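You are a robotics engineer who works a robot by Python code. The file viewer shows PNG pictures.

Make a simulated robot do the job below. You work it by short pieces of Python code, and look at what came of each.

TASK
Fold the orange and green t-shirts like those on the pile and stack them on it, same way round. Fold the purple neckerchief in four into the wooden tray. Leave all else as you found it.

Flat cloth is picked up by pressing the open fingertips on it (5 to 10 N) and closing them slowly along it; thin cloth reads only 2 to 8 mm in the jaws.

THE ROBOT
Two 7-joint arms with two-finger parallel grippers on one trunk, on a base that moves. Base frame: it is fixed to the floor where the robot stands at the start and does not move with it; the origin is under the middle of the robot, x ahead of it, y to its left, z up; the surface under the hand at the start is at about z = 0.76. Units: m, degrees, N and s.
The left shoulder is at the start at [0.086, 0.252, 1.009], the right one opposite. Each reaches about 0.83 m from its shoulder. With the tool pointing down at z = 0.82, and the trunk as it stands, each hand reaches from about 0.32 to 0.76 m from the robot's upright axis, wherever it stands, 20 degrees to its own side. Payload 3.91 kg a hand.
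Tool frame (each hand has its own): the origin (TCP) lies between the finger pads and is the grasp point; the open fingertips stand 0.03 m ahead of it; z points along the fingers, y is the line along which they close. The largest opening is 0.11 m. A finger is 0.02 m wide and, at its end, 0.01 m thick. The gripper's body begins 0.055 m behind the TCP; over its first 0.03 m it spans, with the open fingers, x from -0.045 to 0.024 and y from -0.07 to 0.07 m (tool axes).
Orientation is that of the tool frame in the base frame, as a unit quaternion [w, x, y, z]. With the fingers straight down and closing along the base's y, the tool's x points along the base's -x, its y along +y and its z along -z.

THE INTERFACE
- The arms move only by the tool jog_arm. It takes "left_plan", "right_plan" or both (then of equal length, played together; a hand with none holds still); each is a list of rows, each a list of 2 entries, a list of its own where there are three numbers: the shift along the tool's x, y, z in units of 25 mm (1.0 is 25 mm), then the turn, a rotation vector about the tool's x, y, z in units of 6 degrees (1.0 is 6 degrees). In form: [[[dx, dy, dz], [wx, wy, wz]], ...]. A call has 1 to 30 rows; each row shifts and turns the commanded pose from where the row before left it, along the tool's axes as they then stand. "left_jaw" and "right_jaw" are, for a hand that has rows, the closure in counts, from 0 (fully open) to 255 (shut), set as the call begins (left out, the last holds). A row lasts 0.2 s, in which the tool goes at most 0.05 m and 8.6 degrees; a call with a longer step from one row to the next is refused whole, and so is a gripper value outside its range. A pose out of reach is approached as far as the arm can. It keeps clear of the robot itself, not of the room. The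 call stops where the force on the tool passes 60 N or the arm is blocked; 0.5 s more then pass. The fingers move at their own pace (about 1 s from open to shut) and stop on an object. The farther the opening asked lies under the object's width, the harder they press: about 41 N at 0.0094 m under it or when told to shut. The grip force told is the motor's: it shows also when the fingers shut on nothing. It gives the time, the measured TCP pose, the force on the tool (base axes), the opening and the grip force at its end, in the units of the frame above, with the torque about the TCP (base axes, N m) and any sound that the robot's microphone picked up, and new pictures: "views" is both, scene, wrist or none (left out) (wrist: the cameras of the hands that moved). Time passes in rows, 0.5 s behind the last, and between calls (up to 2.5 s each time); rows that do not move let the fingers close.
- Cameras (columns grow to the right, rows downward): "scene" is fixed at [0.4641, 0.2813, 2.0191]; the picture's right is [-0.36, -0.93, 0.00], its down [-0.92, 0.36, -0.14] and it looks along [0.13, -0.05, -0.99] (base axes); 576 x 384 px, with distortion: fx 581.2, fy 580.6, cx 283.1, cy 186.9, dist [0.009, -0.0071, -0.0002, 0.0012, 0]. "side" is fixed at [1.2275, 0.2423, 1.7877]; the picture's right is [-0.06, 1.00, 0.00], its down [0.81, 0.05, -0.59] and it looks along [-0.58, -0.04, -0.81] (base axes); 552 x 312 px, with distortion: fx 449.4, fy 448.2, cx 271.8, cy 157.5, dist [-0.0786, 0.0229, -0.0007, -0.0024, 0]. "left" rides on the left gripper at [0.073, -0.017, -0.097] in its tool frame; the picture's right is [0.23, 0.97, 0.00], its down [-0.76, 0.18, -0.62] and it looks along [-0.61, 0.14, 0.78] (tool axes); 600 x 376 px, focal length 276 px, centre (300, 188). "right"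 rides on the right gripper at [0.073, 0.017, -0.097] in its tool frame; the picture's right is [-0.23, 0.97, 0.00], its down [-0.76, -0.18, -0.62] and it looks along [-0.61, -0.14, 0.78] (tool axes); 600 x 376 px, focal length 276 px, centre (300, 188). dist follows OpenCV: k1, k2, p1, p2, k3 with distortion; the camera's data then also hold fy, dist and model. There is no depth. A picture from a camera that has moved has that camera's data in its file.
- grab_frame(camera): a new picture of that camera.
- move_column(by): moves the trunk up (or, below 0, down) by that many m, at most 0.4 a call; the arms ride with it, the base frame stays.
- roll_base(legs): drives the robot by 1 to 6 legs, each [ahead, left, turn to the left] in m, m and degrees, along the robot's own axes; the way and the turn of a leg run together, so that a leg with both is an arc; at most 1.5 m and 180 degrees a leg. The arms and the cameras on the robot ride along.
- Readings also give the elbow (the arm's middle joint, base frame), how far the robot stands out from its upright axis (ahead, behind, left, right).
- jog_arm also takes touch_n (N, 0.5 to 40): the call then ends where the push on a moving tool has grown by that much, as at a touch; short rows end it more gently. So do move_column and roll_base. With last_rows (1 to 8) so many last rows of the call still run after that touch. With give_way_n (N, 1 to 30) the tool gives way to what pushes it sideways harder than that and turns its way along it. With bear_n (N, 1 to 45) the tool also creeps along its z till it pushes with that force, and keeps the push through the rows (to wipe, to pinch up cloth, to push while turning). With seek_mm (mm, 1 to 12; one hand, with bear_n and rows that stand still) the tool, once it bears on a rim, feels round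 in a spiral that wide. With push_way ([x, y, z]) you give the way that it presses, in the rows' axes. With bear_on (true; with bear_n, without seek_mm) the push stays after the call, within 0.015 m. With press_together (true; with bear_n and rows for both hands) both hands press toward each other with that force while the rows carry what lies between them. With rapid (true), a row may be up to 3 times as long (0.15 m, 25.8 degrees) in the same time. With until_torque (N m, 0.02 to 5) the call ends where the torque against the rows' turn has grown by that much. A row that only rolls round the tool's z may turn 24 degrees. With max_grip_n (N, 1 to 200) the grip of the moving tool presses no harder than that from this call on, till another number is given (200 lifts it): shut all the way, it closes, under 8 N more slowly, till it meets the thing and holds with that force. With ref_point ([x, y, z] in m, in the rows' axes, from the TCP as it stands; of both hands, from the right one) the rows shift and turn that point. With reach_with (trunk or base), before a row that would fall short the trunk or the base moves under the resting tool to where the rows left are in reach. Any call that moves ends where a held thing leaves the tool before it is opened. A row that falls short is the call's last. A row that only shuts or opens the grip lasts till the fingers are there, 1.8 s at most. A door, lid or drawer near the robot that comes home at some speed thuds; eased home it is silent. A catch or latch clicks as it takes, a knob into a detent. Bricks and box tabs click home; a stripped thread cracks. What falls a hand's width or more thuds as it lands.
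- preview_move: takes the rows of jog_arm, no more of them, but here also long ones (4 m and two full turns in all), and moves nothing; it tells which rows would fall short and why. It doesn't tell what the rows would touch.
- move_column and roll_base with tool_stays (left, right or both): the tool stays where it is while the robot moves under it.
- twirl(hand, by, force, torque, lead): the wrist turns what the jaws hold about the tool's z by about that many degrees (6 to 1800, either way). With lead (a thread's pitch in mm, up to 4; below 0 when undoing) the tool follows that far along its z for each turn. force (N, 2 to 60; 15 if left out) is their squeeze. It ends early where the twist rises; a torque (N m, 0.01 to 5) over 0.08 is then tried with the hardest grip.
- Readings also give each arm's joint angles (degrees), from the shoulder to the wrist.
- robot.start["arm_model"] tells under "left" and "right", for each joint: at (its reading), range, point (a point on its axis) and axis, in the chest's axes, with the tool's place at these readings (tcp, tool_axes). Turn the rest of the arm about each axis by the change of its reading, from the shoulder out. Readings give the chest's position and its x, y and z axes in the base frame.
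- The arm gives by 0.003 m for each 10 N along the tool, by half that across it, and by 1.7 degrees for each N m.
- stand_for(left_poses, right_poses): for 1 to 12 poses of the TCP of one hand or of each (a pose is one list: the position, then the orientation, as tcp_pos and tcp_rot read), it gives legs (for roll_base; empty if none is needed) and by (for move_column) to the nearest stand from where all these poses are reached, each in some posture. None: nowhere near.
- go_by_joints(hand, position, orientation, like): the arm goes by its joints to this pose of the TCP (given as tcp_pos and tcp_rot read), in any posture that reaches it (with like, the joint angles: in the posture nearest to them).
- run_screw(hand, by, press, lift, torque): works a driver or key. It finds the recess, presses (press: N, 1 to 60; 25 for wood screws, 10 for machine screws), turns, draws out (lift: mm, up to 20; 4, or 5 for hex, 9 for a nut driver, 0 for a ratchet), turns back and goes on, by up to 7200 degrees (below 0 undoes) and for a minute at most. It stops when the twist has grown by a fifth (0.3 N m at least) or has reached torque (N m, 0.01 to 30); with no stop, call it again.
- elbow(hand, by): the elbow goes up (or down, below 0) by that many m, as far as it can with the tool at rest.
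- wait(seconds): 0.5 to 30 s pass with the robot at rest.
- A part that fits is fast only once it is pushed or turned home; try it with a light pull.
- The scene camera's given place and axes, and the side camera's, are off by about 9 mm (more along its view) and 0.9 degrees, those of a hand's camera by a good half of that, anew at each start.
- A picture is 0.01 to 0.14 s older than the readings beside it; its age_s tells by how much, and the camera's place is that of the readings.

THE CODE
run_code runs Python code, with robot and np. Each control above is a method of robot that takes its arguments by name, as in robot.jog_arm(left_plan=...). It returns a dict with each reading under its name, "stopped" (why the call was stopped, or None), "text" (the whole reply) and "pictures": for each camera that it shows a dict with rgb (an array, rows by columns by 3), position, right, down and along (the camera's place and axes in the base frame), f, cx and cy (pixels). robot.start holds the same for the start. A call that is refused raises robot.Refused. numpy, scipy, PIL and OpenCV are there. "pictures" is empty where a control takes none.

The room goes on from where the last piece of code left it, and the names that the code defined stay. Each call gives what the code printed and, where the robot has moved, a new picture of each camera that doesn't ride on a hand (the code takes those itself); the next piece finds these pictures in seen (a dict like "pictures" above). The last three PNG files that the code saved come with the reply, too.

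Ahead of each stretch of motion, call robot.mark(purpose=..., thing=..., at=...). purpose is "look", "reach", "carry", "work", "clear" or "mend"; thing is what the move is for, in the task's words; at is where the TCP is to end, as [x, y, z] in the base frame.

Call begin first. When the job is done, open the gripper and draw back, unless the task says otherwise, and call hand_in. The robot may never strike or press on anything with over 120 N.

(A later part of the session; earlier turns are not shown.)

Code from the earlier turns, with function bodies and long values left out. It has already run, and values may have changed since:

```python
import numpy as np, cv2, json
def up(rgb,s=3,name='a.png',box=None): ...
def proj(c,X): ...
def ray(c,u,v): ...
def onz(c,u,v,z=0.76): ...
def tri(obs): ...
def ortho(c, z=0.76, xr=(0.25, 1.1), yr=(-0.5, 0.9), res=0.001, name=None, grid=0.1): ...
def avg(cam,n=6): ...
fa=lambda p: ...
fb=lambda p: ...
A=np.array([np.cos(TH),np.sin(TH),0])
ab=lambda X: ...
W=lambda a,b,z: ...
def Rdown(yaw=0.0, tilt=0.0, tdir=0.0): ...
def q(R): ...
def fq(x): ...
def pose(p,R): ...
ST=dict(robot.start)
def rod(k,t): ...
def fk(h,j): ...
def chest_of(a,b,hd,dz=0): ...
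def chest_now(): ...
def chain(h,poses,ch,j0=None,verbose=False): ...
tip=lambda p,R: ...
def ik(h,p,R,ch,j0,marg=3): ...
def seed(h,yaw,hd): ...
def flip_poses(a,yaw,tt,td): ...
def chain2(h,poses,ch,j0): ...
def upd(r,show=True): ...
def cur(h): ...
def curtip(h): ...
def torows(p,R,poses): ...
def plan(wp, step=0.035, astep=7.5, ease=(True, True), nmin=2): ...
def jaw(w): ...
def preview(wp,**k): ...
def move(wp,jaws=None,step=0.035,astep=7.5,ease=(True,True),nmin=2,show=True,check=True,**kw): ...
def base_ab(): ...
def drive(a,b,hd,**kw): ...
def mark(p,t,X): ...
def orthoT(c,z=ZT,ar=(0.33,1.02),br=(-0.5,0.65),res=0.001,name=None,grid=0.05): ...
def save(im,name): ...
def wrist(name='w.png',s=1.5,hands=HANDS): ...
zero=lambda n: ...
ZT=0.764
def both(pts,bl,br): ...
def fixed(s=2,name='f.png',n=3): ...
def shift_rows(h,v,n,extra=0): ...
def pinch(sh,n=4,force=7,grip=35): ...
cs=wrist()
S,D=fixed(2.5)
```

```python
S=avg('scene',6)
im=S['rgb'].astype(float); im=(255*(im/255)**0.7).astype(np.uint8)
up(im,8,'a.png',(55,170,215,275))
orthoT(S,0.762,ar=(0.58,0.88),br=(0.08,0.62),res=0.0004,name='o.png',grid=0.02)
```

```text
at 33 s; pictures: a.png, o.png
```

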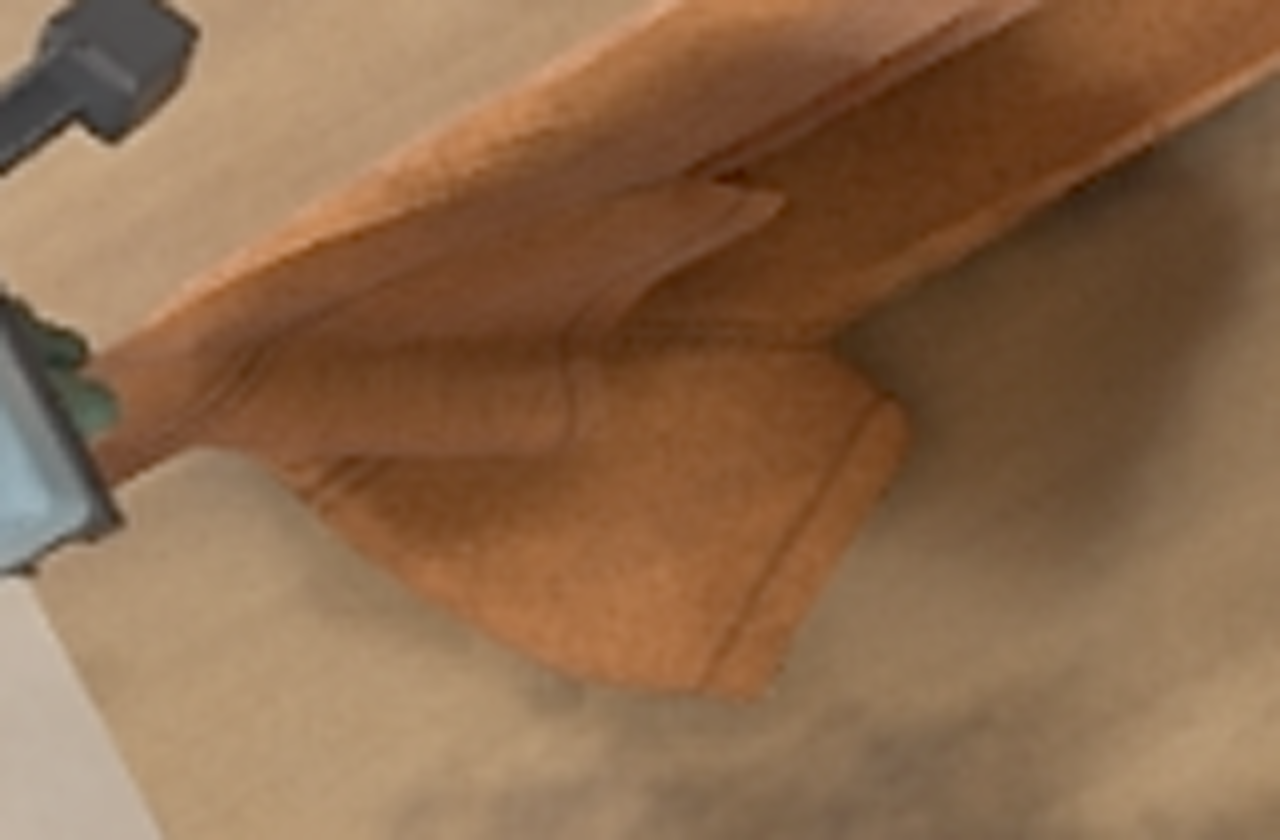

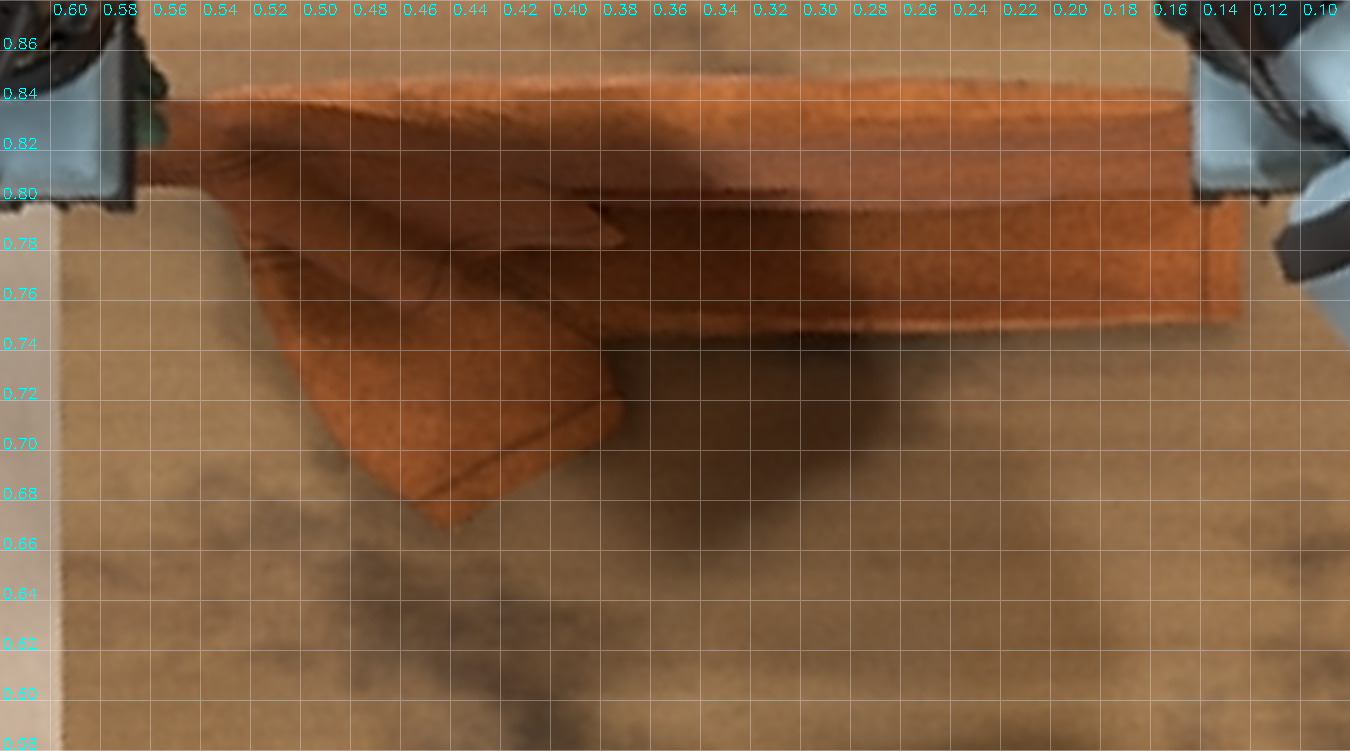

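```python
def botht(pts,bl,br): return {'left':[(W(a,bl,ZT+h),Rdown(90,t,0)) for a,h,t in pts],'right':[(W(a,br,ZT+h),Rdown(-90,t,0)) for a,h,t in pts]}
mark('work','orange t-shirt',W(0.82,0.53,ZT+0.21))
r=move(botht([(0.825,0.184,14)],0.5295,0.1335),step=0.015,show=False)
S=avg('scene',3);im=S['rgb'].astype(float); S['rgb']=(255*(im/255)**0.7).astype(np.uint8)
o1=orthoT(S,0.762,ar=(0.6,0.9),br=(0.08,0.62),res=0.0005,grid=0.02)
mark('work','orange t-shirt',W(0.645,0.53,ZT+0.04))
r=move(botht([(0.79,0.168,15),(0.745,0.115,15),(0.705,0.062,15),(0.677,0.03,15),(0.649,0.011,15)],0.5295,0.1335),step=0.018)
cs=wrist()
S,D=fixed(2.5)
save(np.vstack([o1,orthoT(D,0.762,ar=(0.55,0.9),br=(0.08,0.62),res=0.0005,grid=0.02)]),'o.png')
```

```text
t=38.3 stopped=None
 left tip(ab) [0.6483 0.5303 0.7748] w 0.0034 g 41 F(ab) [ 0.2 -1.3 -0.2] j [ 134   45 -104  117 -103   76  -16]
 right tip(ab) [0.6482 0.1327 0.775 ] w 0.0032 g 41 F(ab) [0.3 1.6 0. ] j [ 128   49  -98  119 -105   79  -17]
  left joints allow a turn about the tool's z of: [150.0, -190.0]
  right joints allow a turn about the tool's z of: [190.0, -150.0]
at 38 s; pictures: scene, side, fs.png, fd.png, o.png
```

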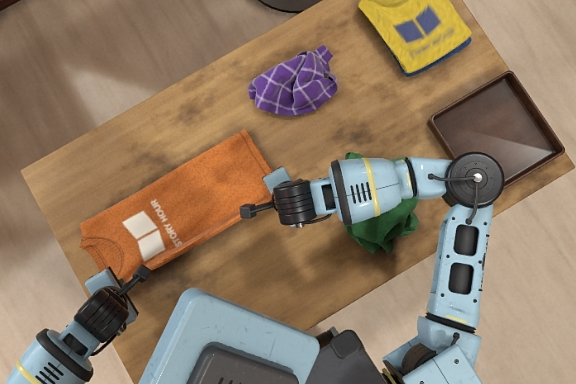

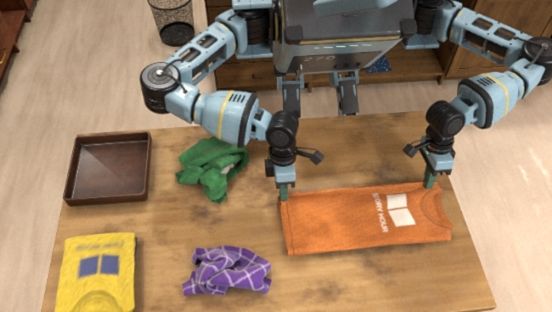

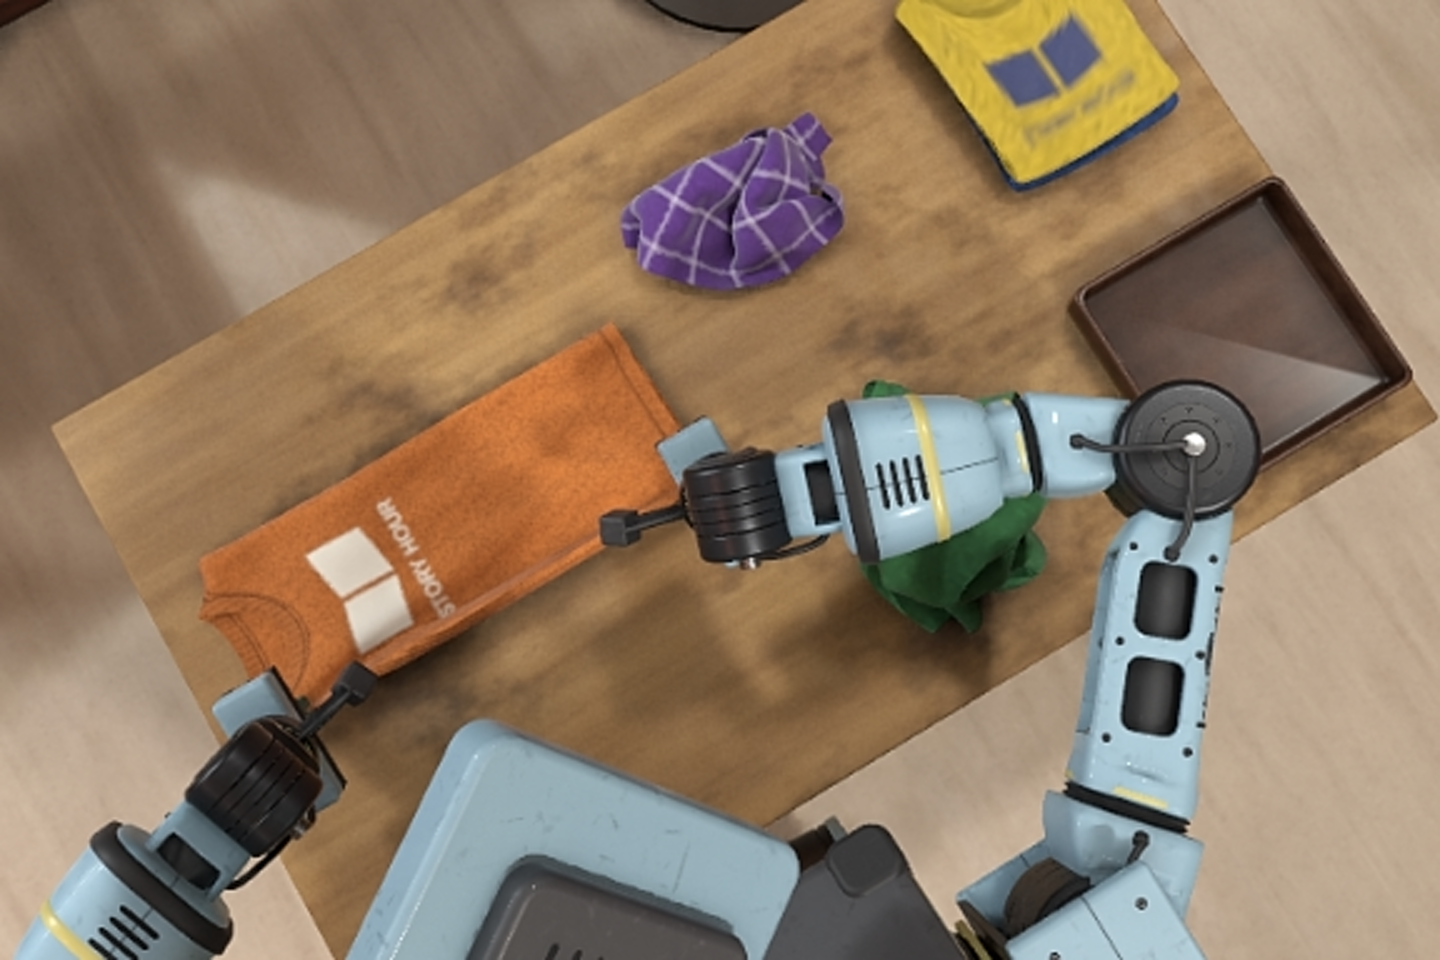

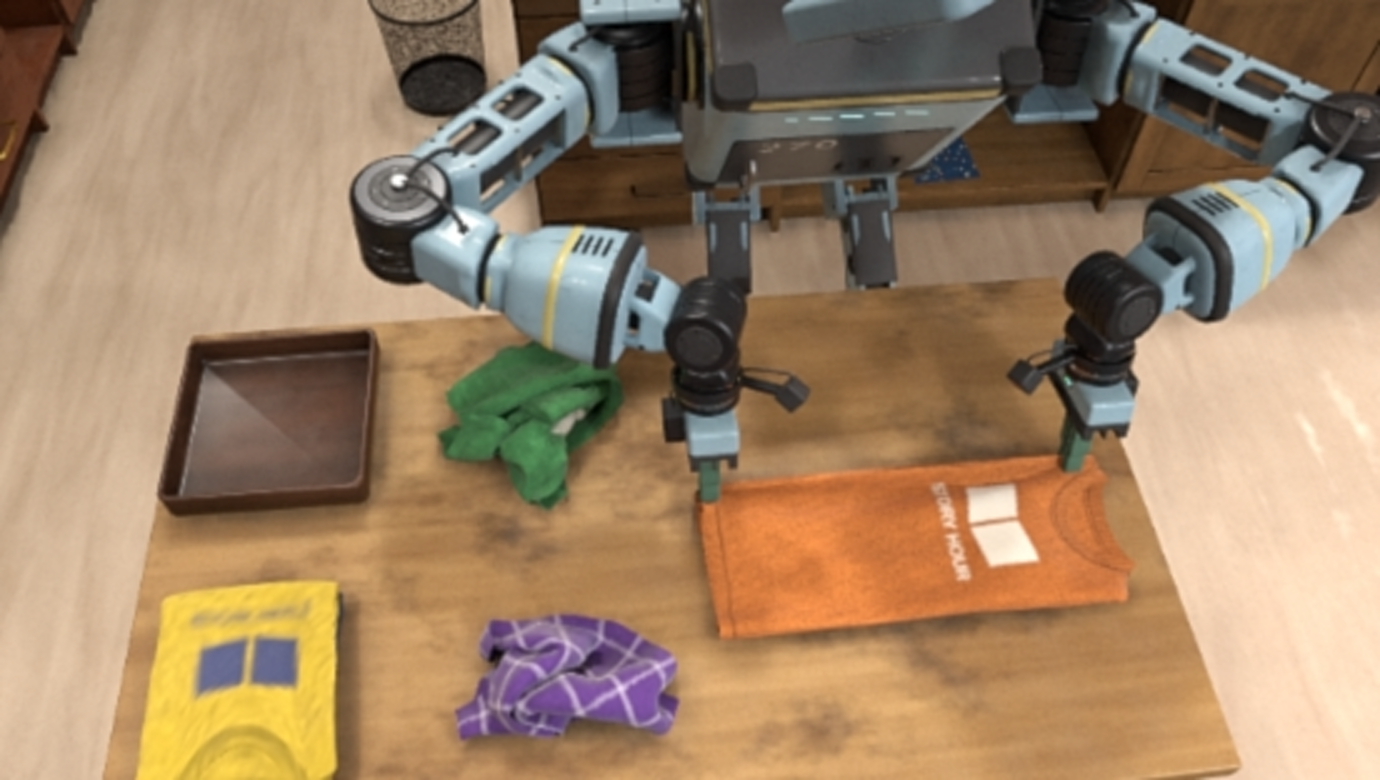

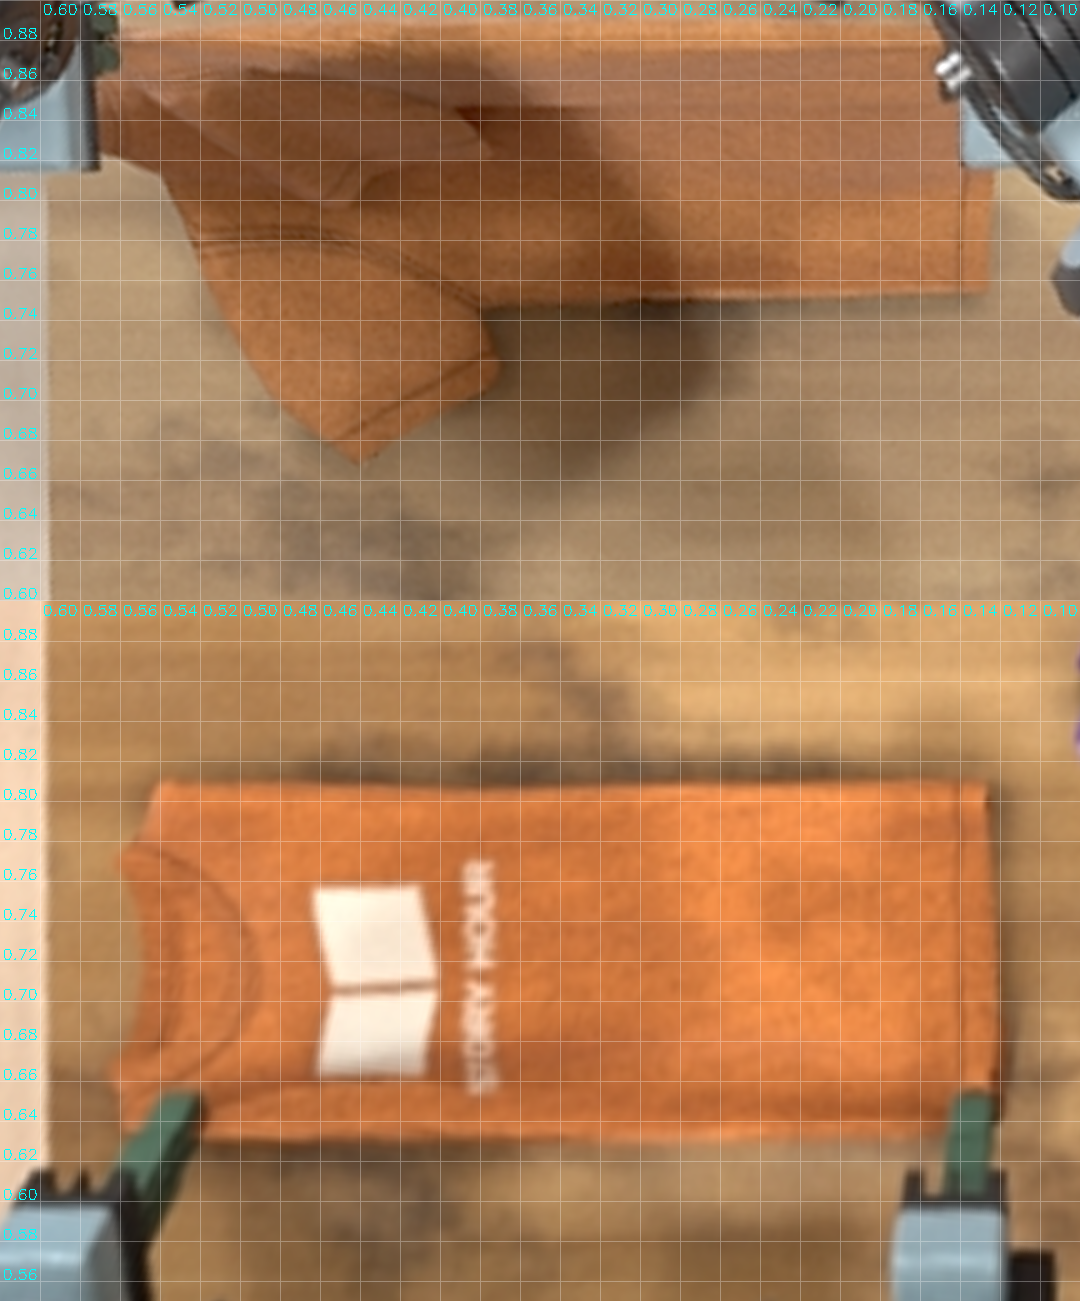

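```python
mark('clear','orange t-shirt',W(0.63,0.53,ZT+0.08))
r=move(botht([(0.632,0.014,15)],0.529,0.134),jaws={'left':0.05,'right':0.05},nmin=3,show=False)
r=move(botht([(0.625,0.06,15)],0.529,0.134),step=0.025)
S,D=fixed(2.5)
save(np.vstack([orthoT(S,0.768,ar=(0.58,0.88),br=(0.08,0.62),res=0.0005,grid=0.02),orthoT(D,0.768,ar=(0.58,0.88),br=(0.08,0.62),res=0.0005,grid=0.02)]),'o.png')
for tl,tr in ((25,0),(30,0),(35,0),(40,0),(30,5)):
    print(tl,tr);preview({'left':[(W(0.64,0.44,ZT+.08),Rdown(135,tl*.7,0)),(W(0.652,0.338,ZT+.04),Rdown(180,tl,0)),(W(0.652,0.338,ZT+.003),Rdown(180,tl,0))],
      'right':[(W(0.73,0.24,ZT+.08),Rdown(-45,5,0)),(W(0.788,0.338,ZT+.04),Rdown(0,tr,180)),(W(0.788,0.338,ZT+.003),Rdown(0,tr,180))]})
```

```text
t=40.2 stopped=None
 left tip(ab) [0.6245 0.5298 0.8236] w 0.0500 g 0 F(ab) [ 0.1  0.2 -0.1] j [ 138   47 -100  122  -97   81  -15]
 right tip(ab) [0.6242 0.1338 0.8245] w 0.0498 g 0 F(ab) [0.1 0.2 0. ] j [133  50 -94 124 -99  85 -15]
  left joints allow a turn about the tool's z of: [150.0, -190.0]
  right joints allow a turn about the tool's z of: [190.0, -150.0]
25 0
rows 15 every row is in reach
30 0
rows 15 every row is in reach
35 0
rows 15 every row is in reach
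40 0
rows 15 every row is in reach
30 5
rows 15 right hand would fall short: row 13 (row 13: the arm would meet the robot's body; short by 0.004 m and 2.0 degrees; the last pose is in reach with the trunk moved by -0.05 m; with reach_with the robot looks for a place from which the rows are in reach)
at 40 s; pictures: scene, side, fs.png, fd.png, o.png
```

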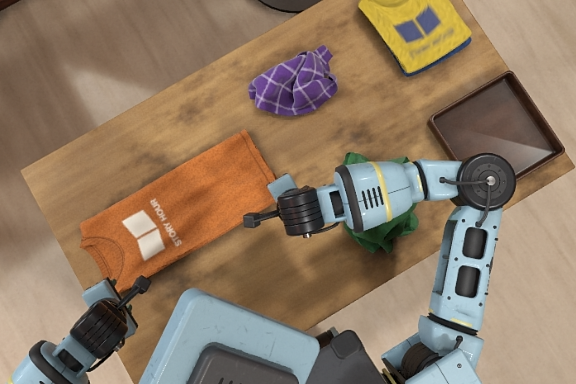

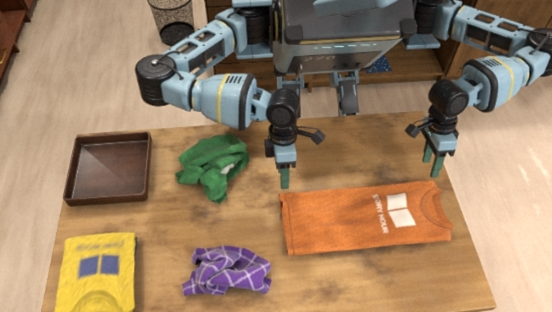

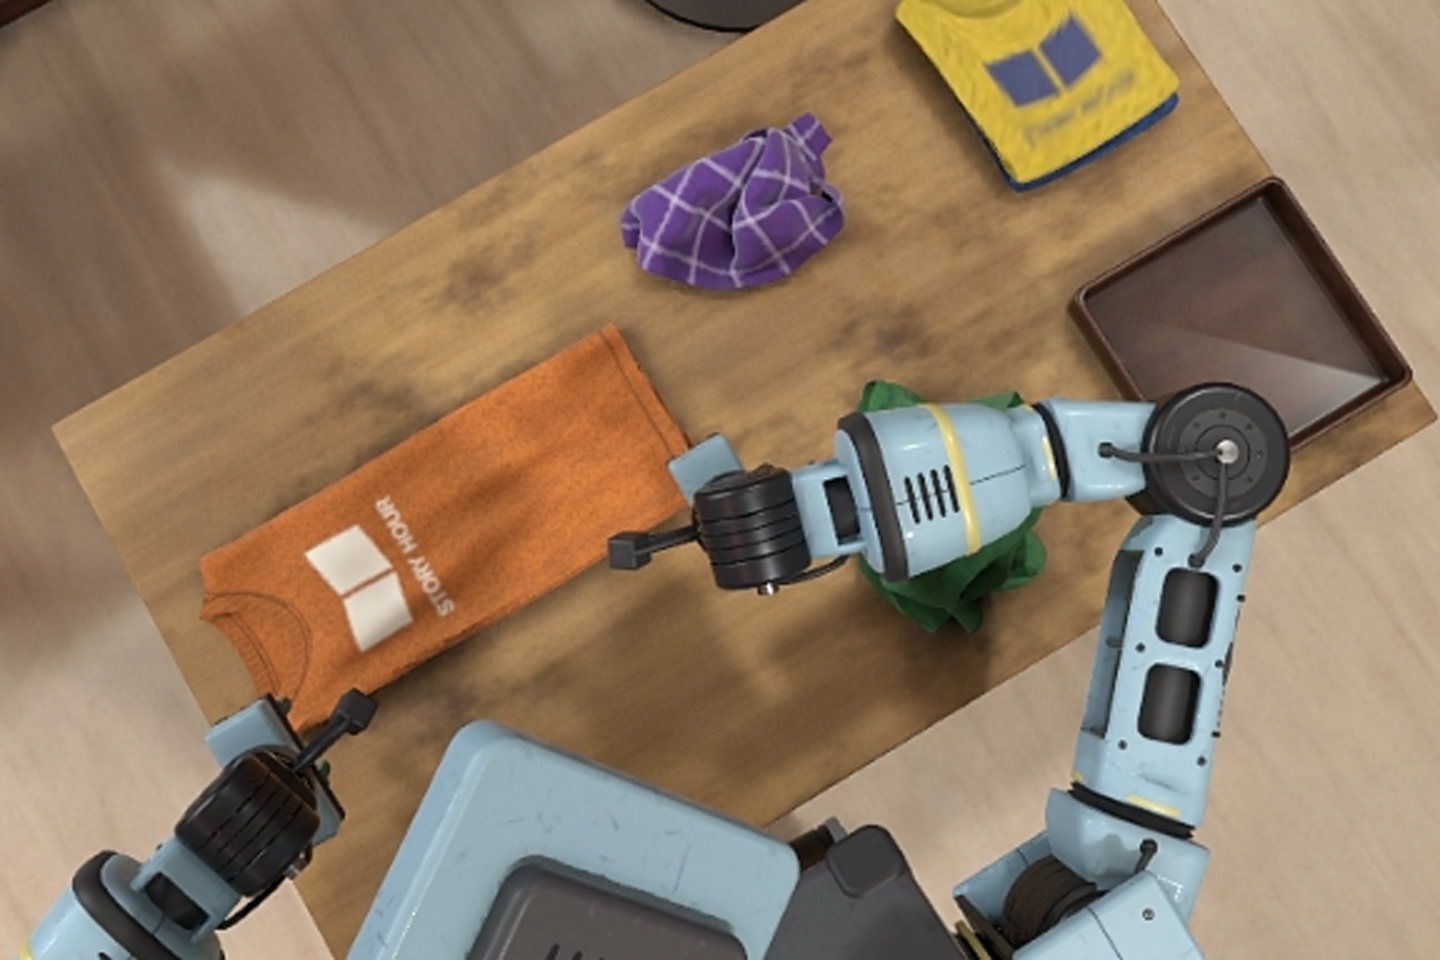

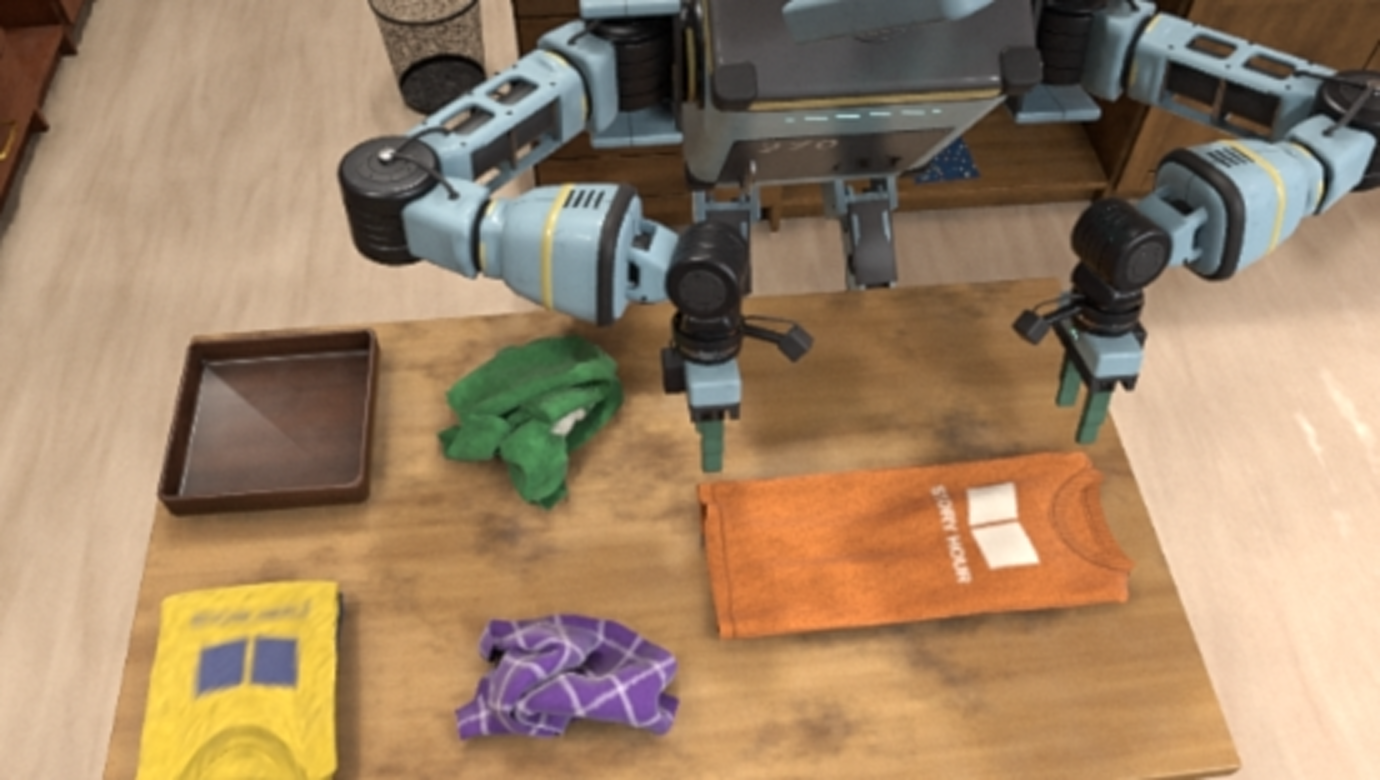

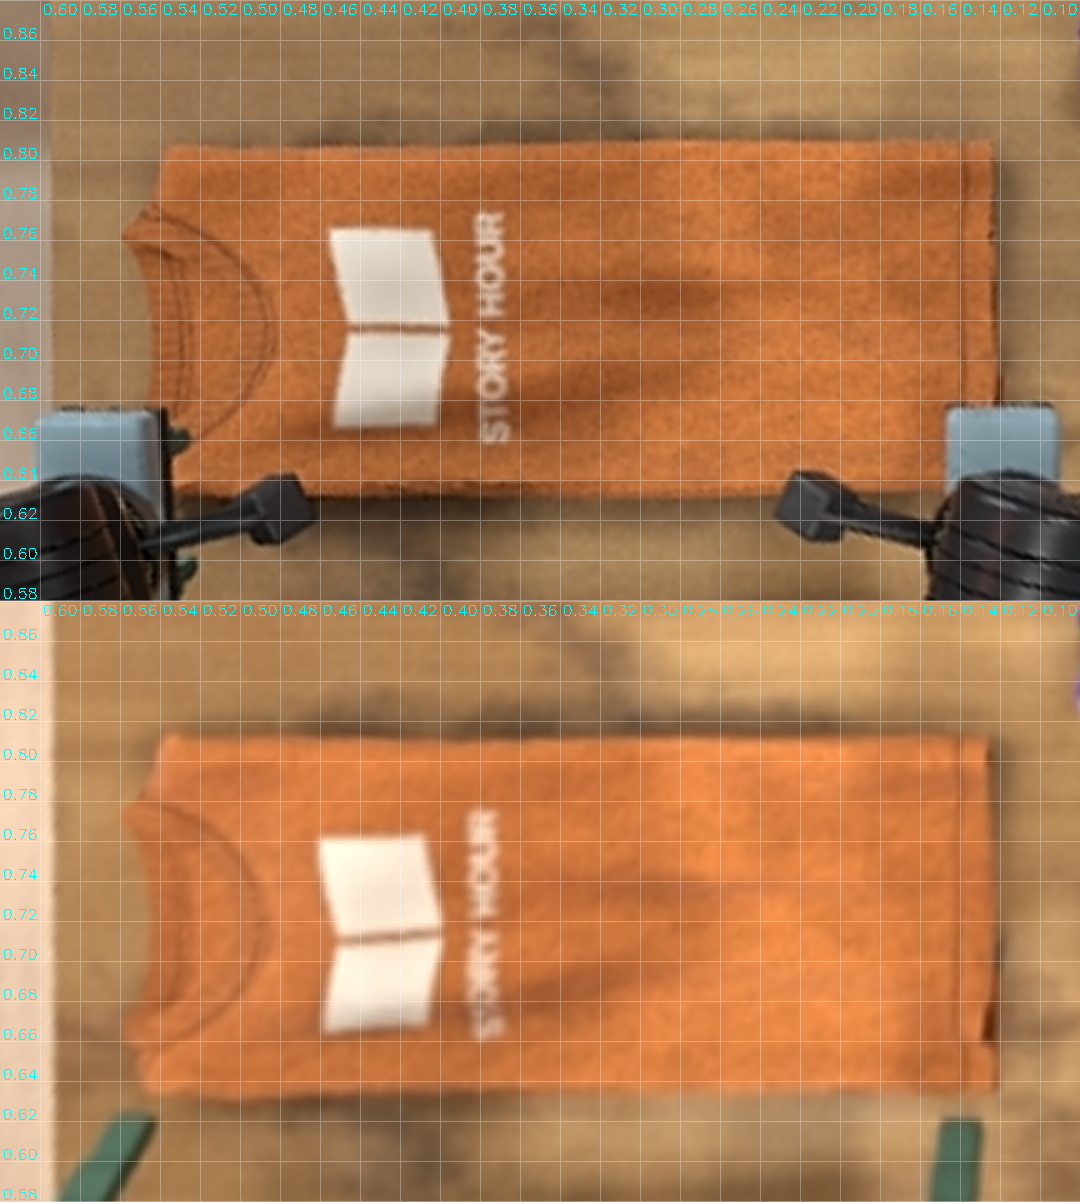

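```python
mark('reach','orange t-shirt',W(0.72,0.338,ZT+0.03))
r=move({'left':[(W(0.635,0.44,ZT+.075),Rdown(140,26,0)),(W(0.657,0.338,ZT+.035),Rdown(180,33,0))],
      'right':[(W(0.73,0.23,ZT+.075),Rdown(-40,5,0)),(W(0.789,0.338,ZT+.035),Rdown(0))]})
cs=wrist()
S,D=fixed(2.5)
```

```text
t=43.5 stopped=None
 left tip(ab) [0.6572 0.3371 0.8009] w 0.0500 g 0 F(ab) [ 0.1 -0.2  0.3] j [ 127   15  -96  112 -124   88   99]
 right tip(ab) [0.7896 0.3386 0.7991] w 0.0498 g 0 F(ab) [ 0.1 -0.  -0.1] j [ 127   -6  -92   36  -87   90 -137]
  left joints allow a turn about the tool's z of: [290.0, -100.0]
  right joints allow a turn about the tool's z of: [310.0, -30.0]
at 44 s; pictures: scene, side, w.png, fs.png, fd.png
```

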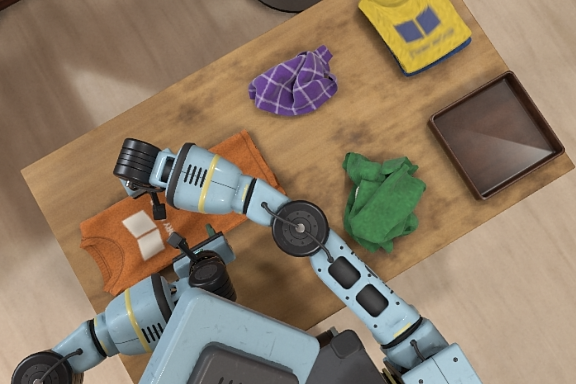

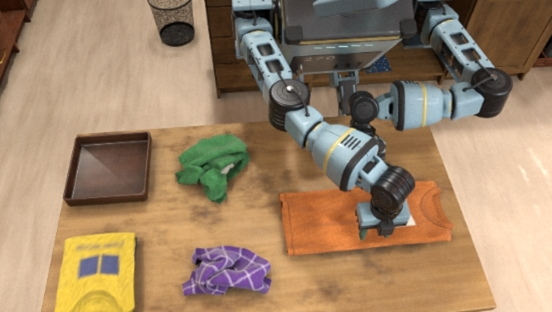

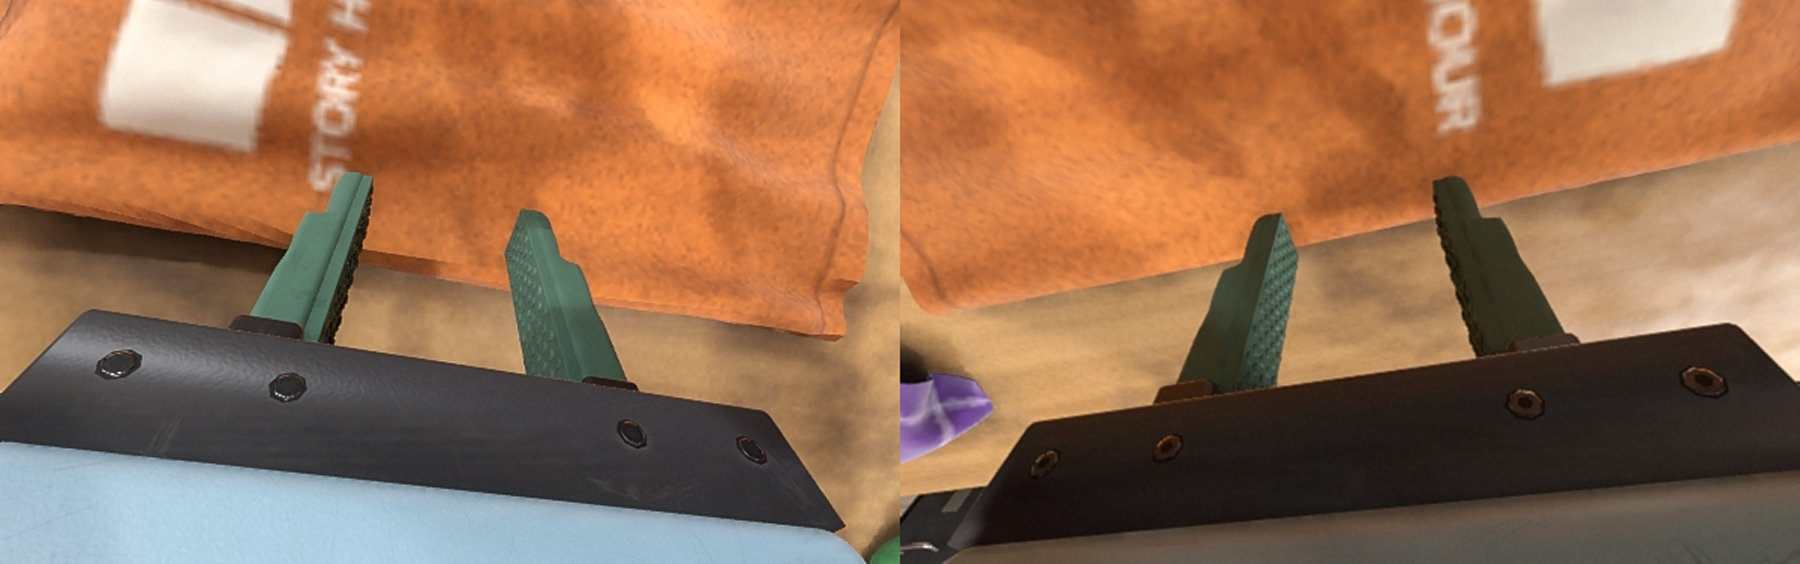

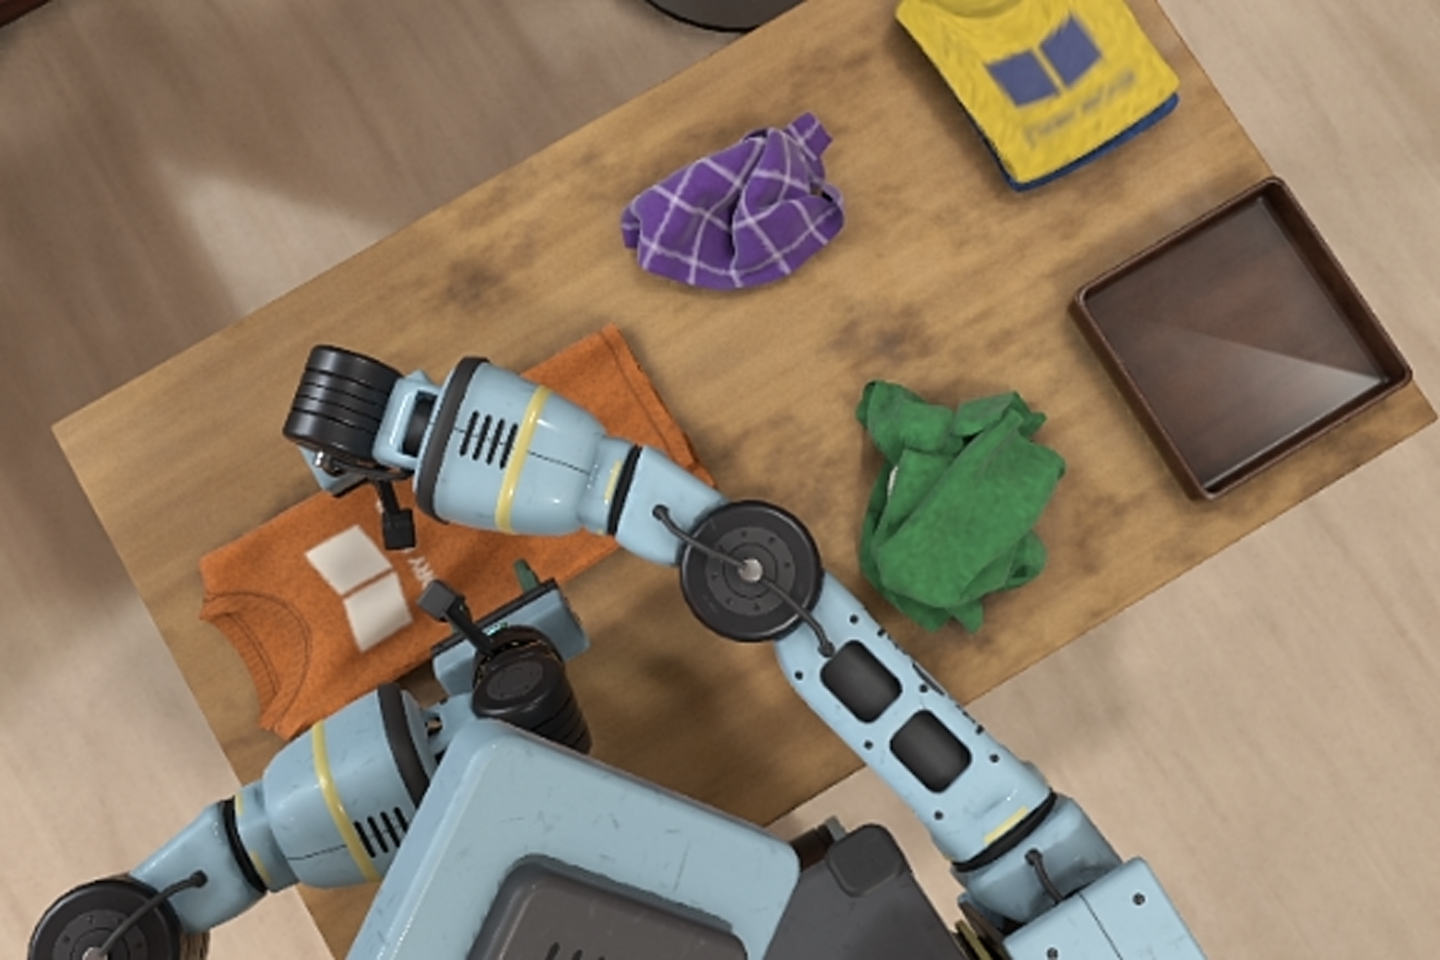

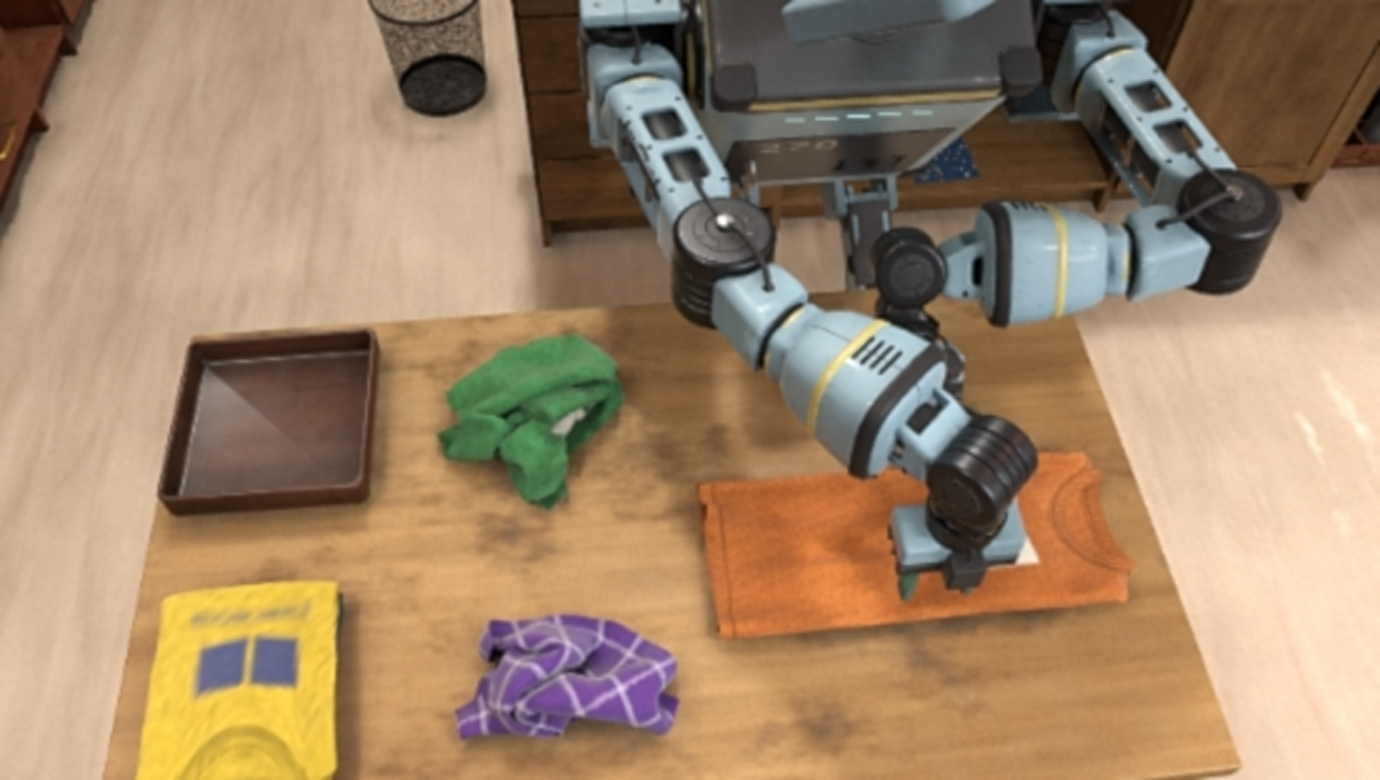

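```python
r=move({'left':[(W(0.657,0.338,ZT+.011),Rdown(180,33,0))],'right':[(W(0.789,0.338,ZT+.005),Rdown(0))]},step=0.014,show=False)
r=pinch({'left':0*A,'right':0*A},force=8)
cs=wrist()
S,D=fixed(2.5)
```

```text
press [(array([0.66  , 0.3381, 0.7697]), 5.2), (array([0.7891, 0.3372, 0.7666]), 7.5)]
t=48.6 stopped=None
 left tip(ab) [0.6625 0.3378 0.7696] w 0.0056 g 40 F(ab) [0.3 0.5 7.5] j [ 124   15  -98  110 -127   86   98]
 right tip(ab) [0.7889 0.3375 0.7667] w 0.0068 g 35 F(ab) [ 0.1 -0.2  9.3] j [ 124   -6  -93   36  -89   87 -137]
  left_mean force: [-0.56, 0.67, 8.66]
  right_mean force: [0.43, -0.2, 7.88]
  left joints allow a turn about the tool's z of: [290.0, -110.0]
  right joints allow a turn about the tool's z of: [310.0, -30.0]
at 49 s; pictures: scene, side, w.png, fs.png, fd.png
```

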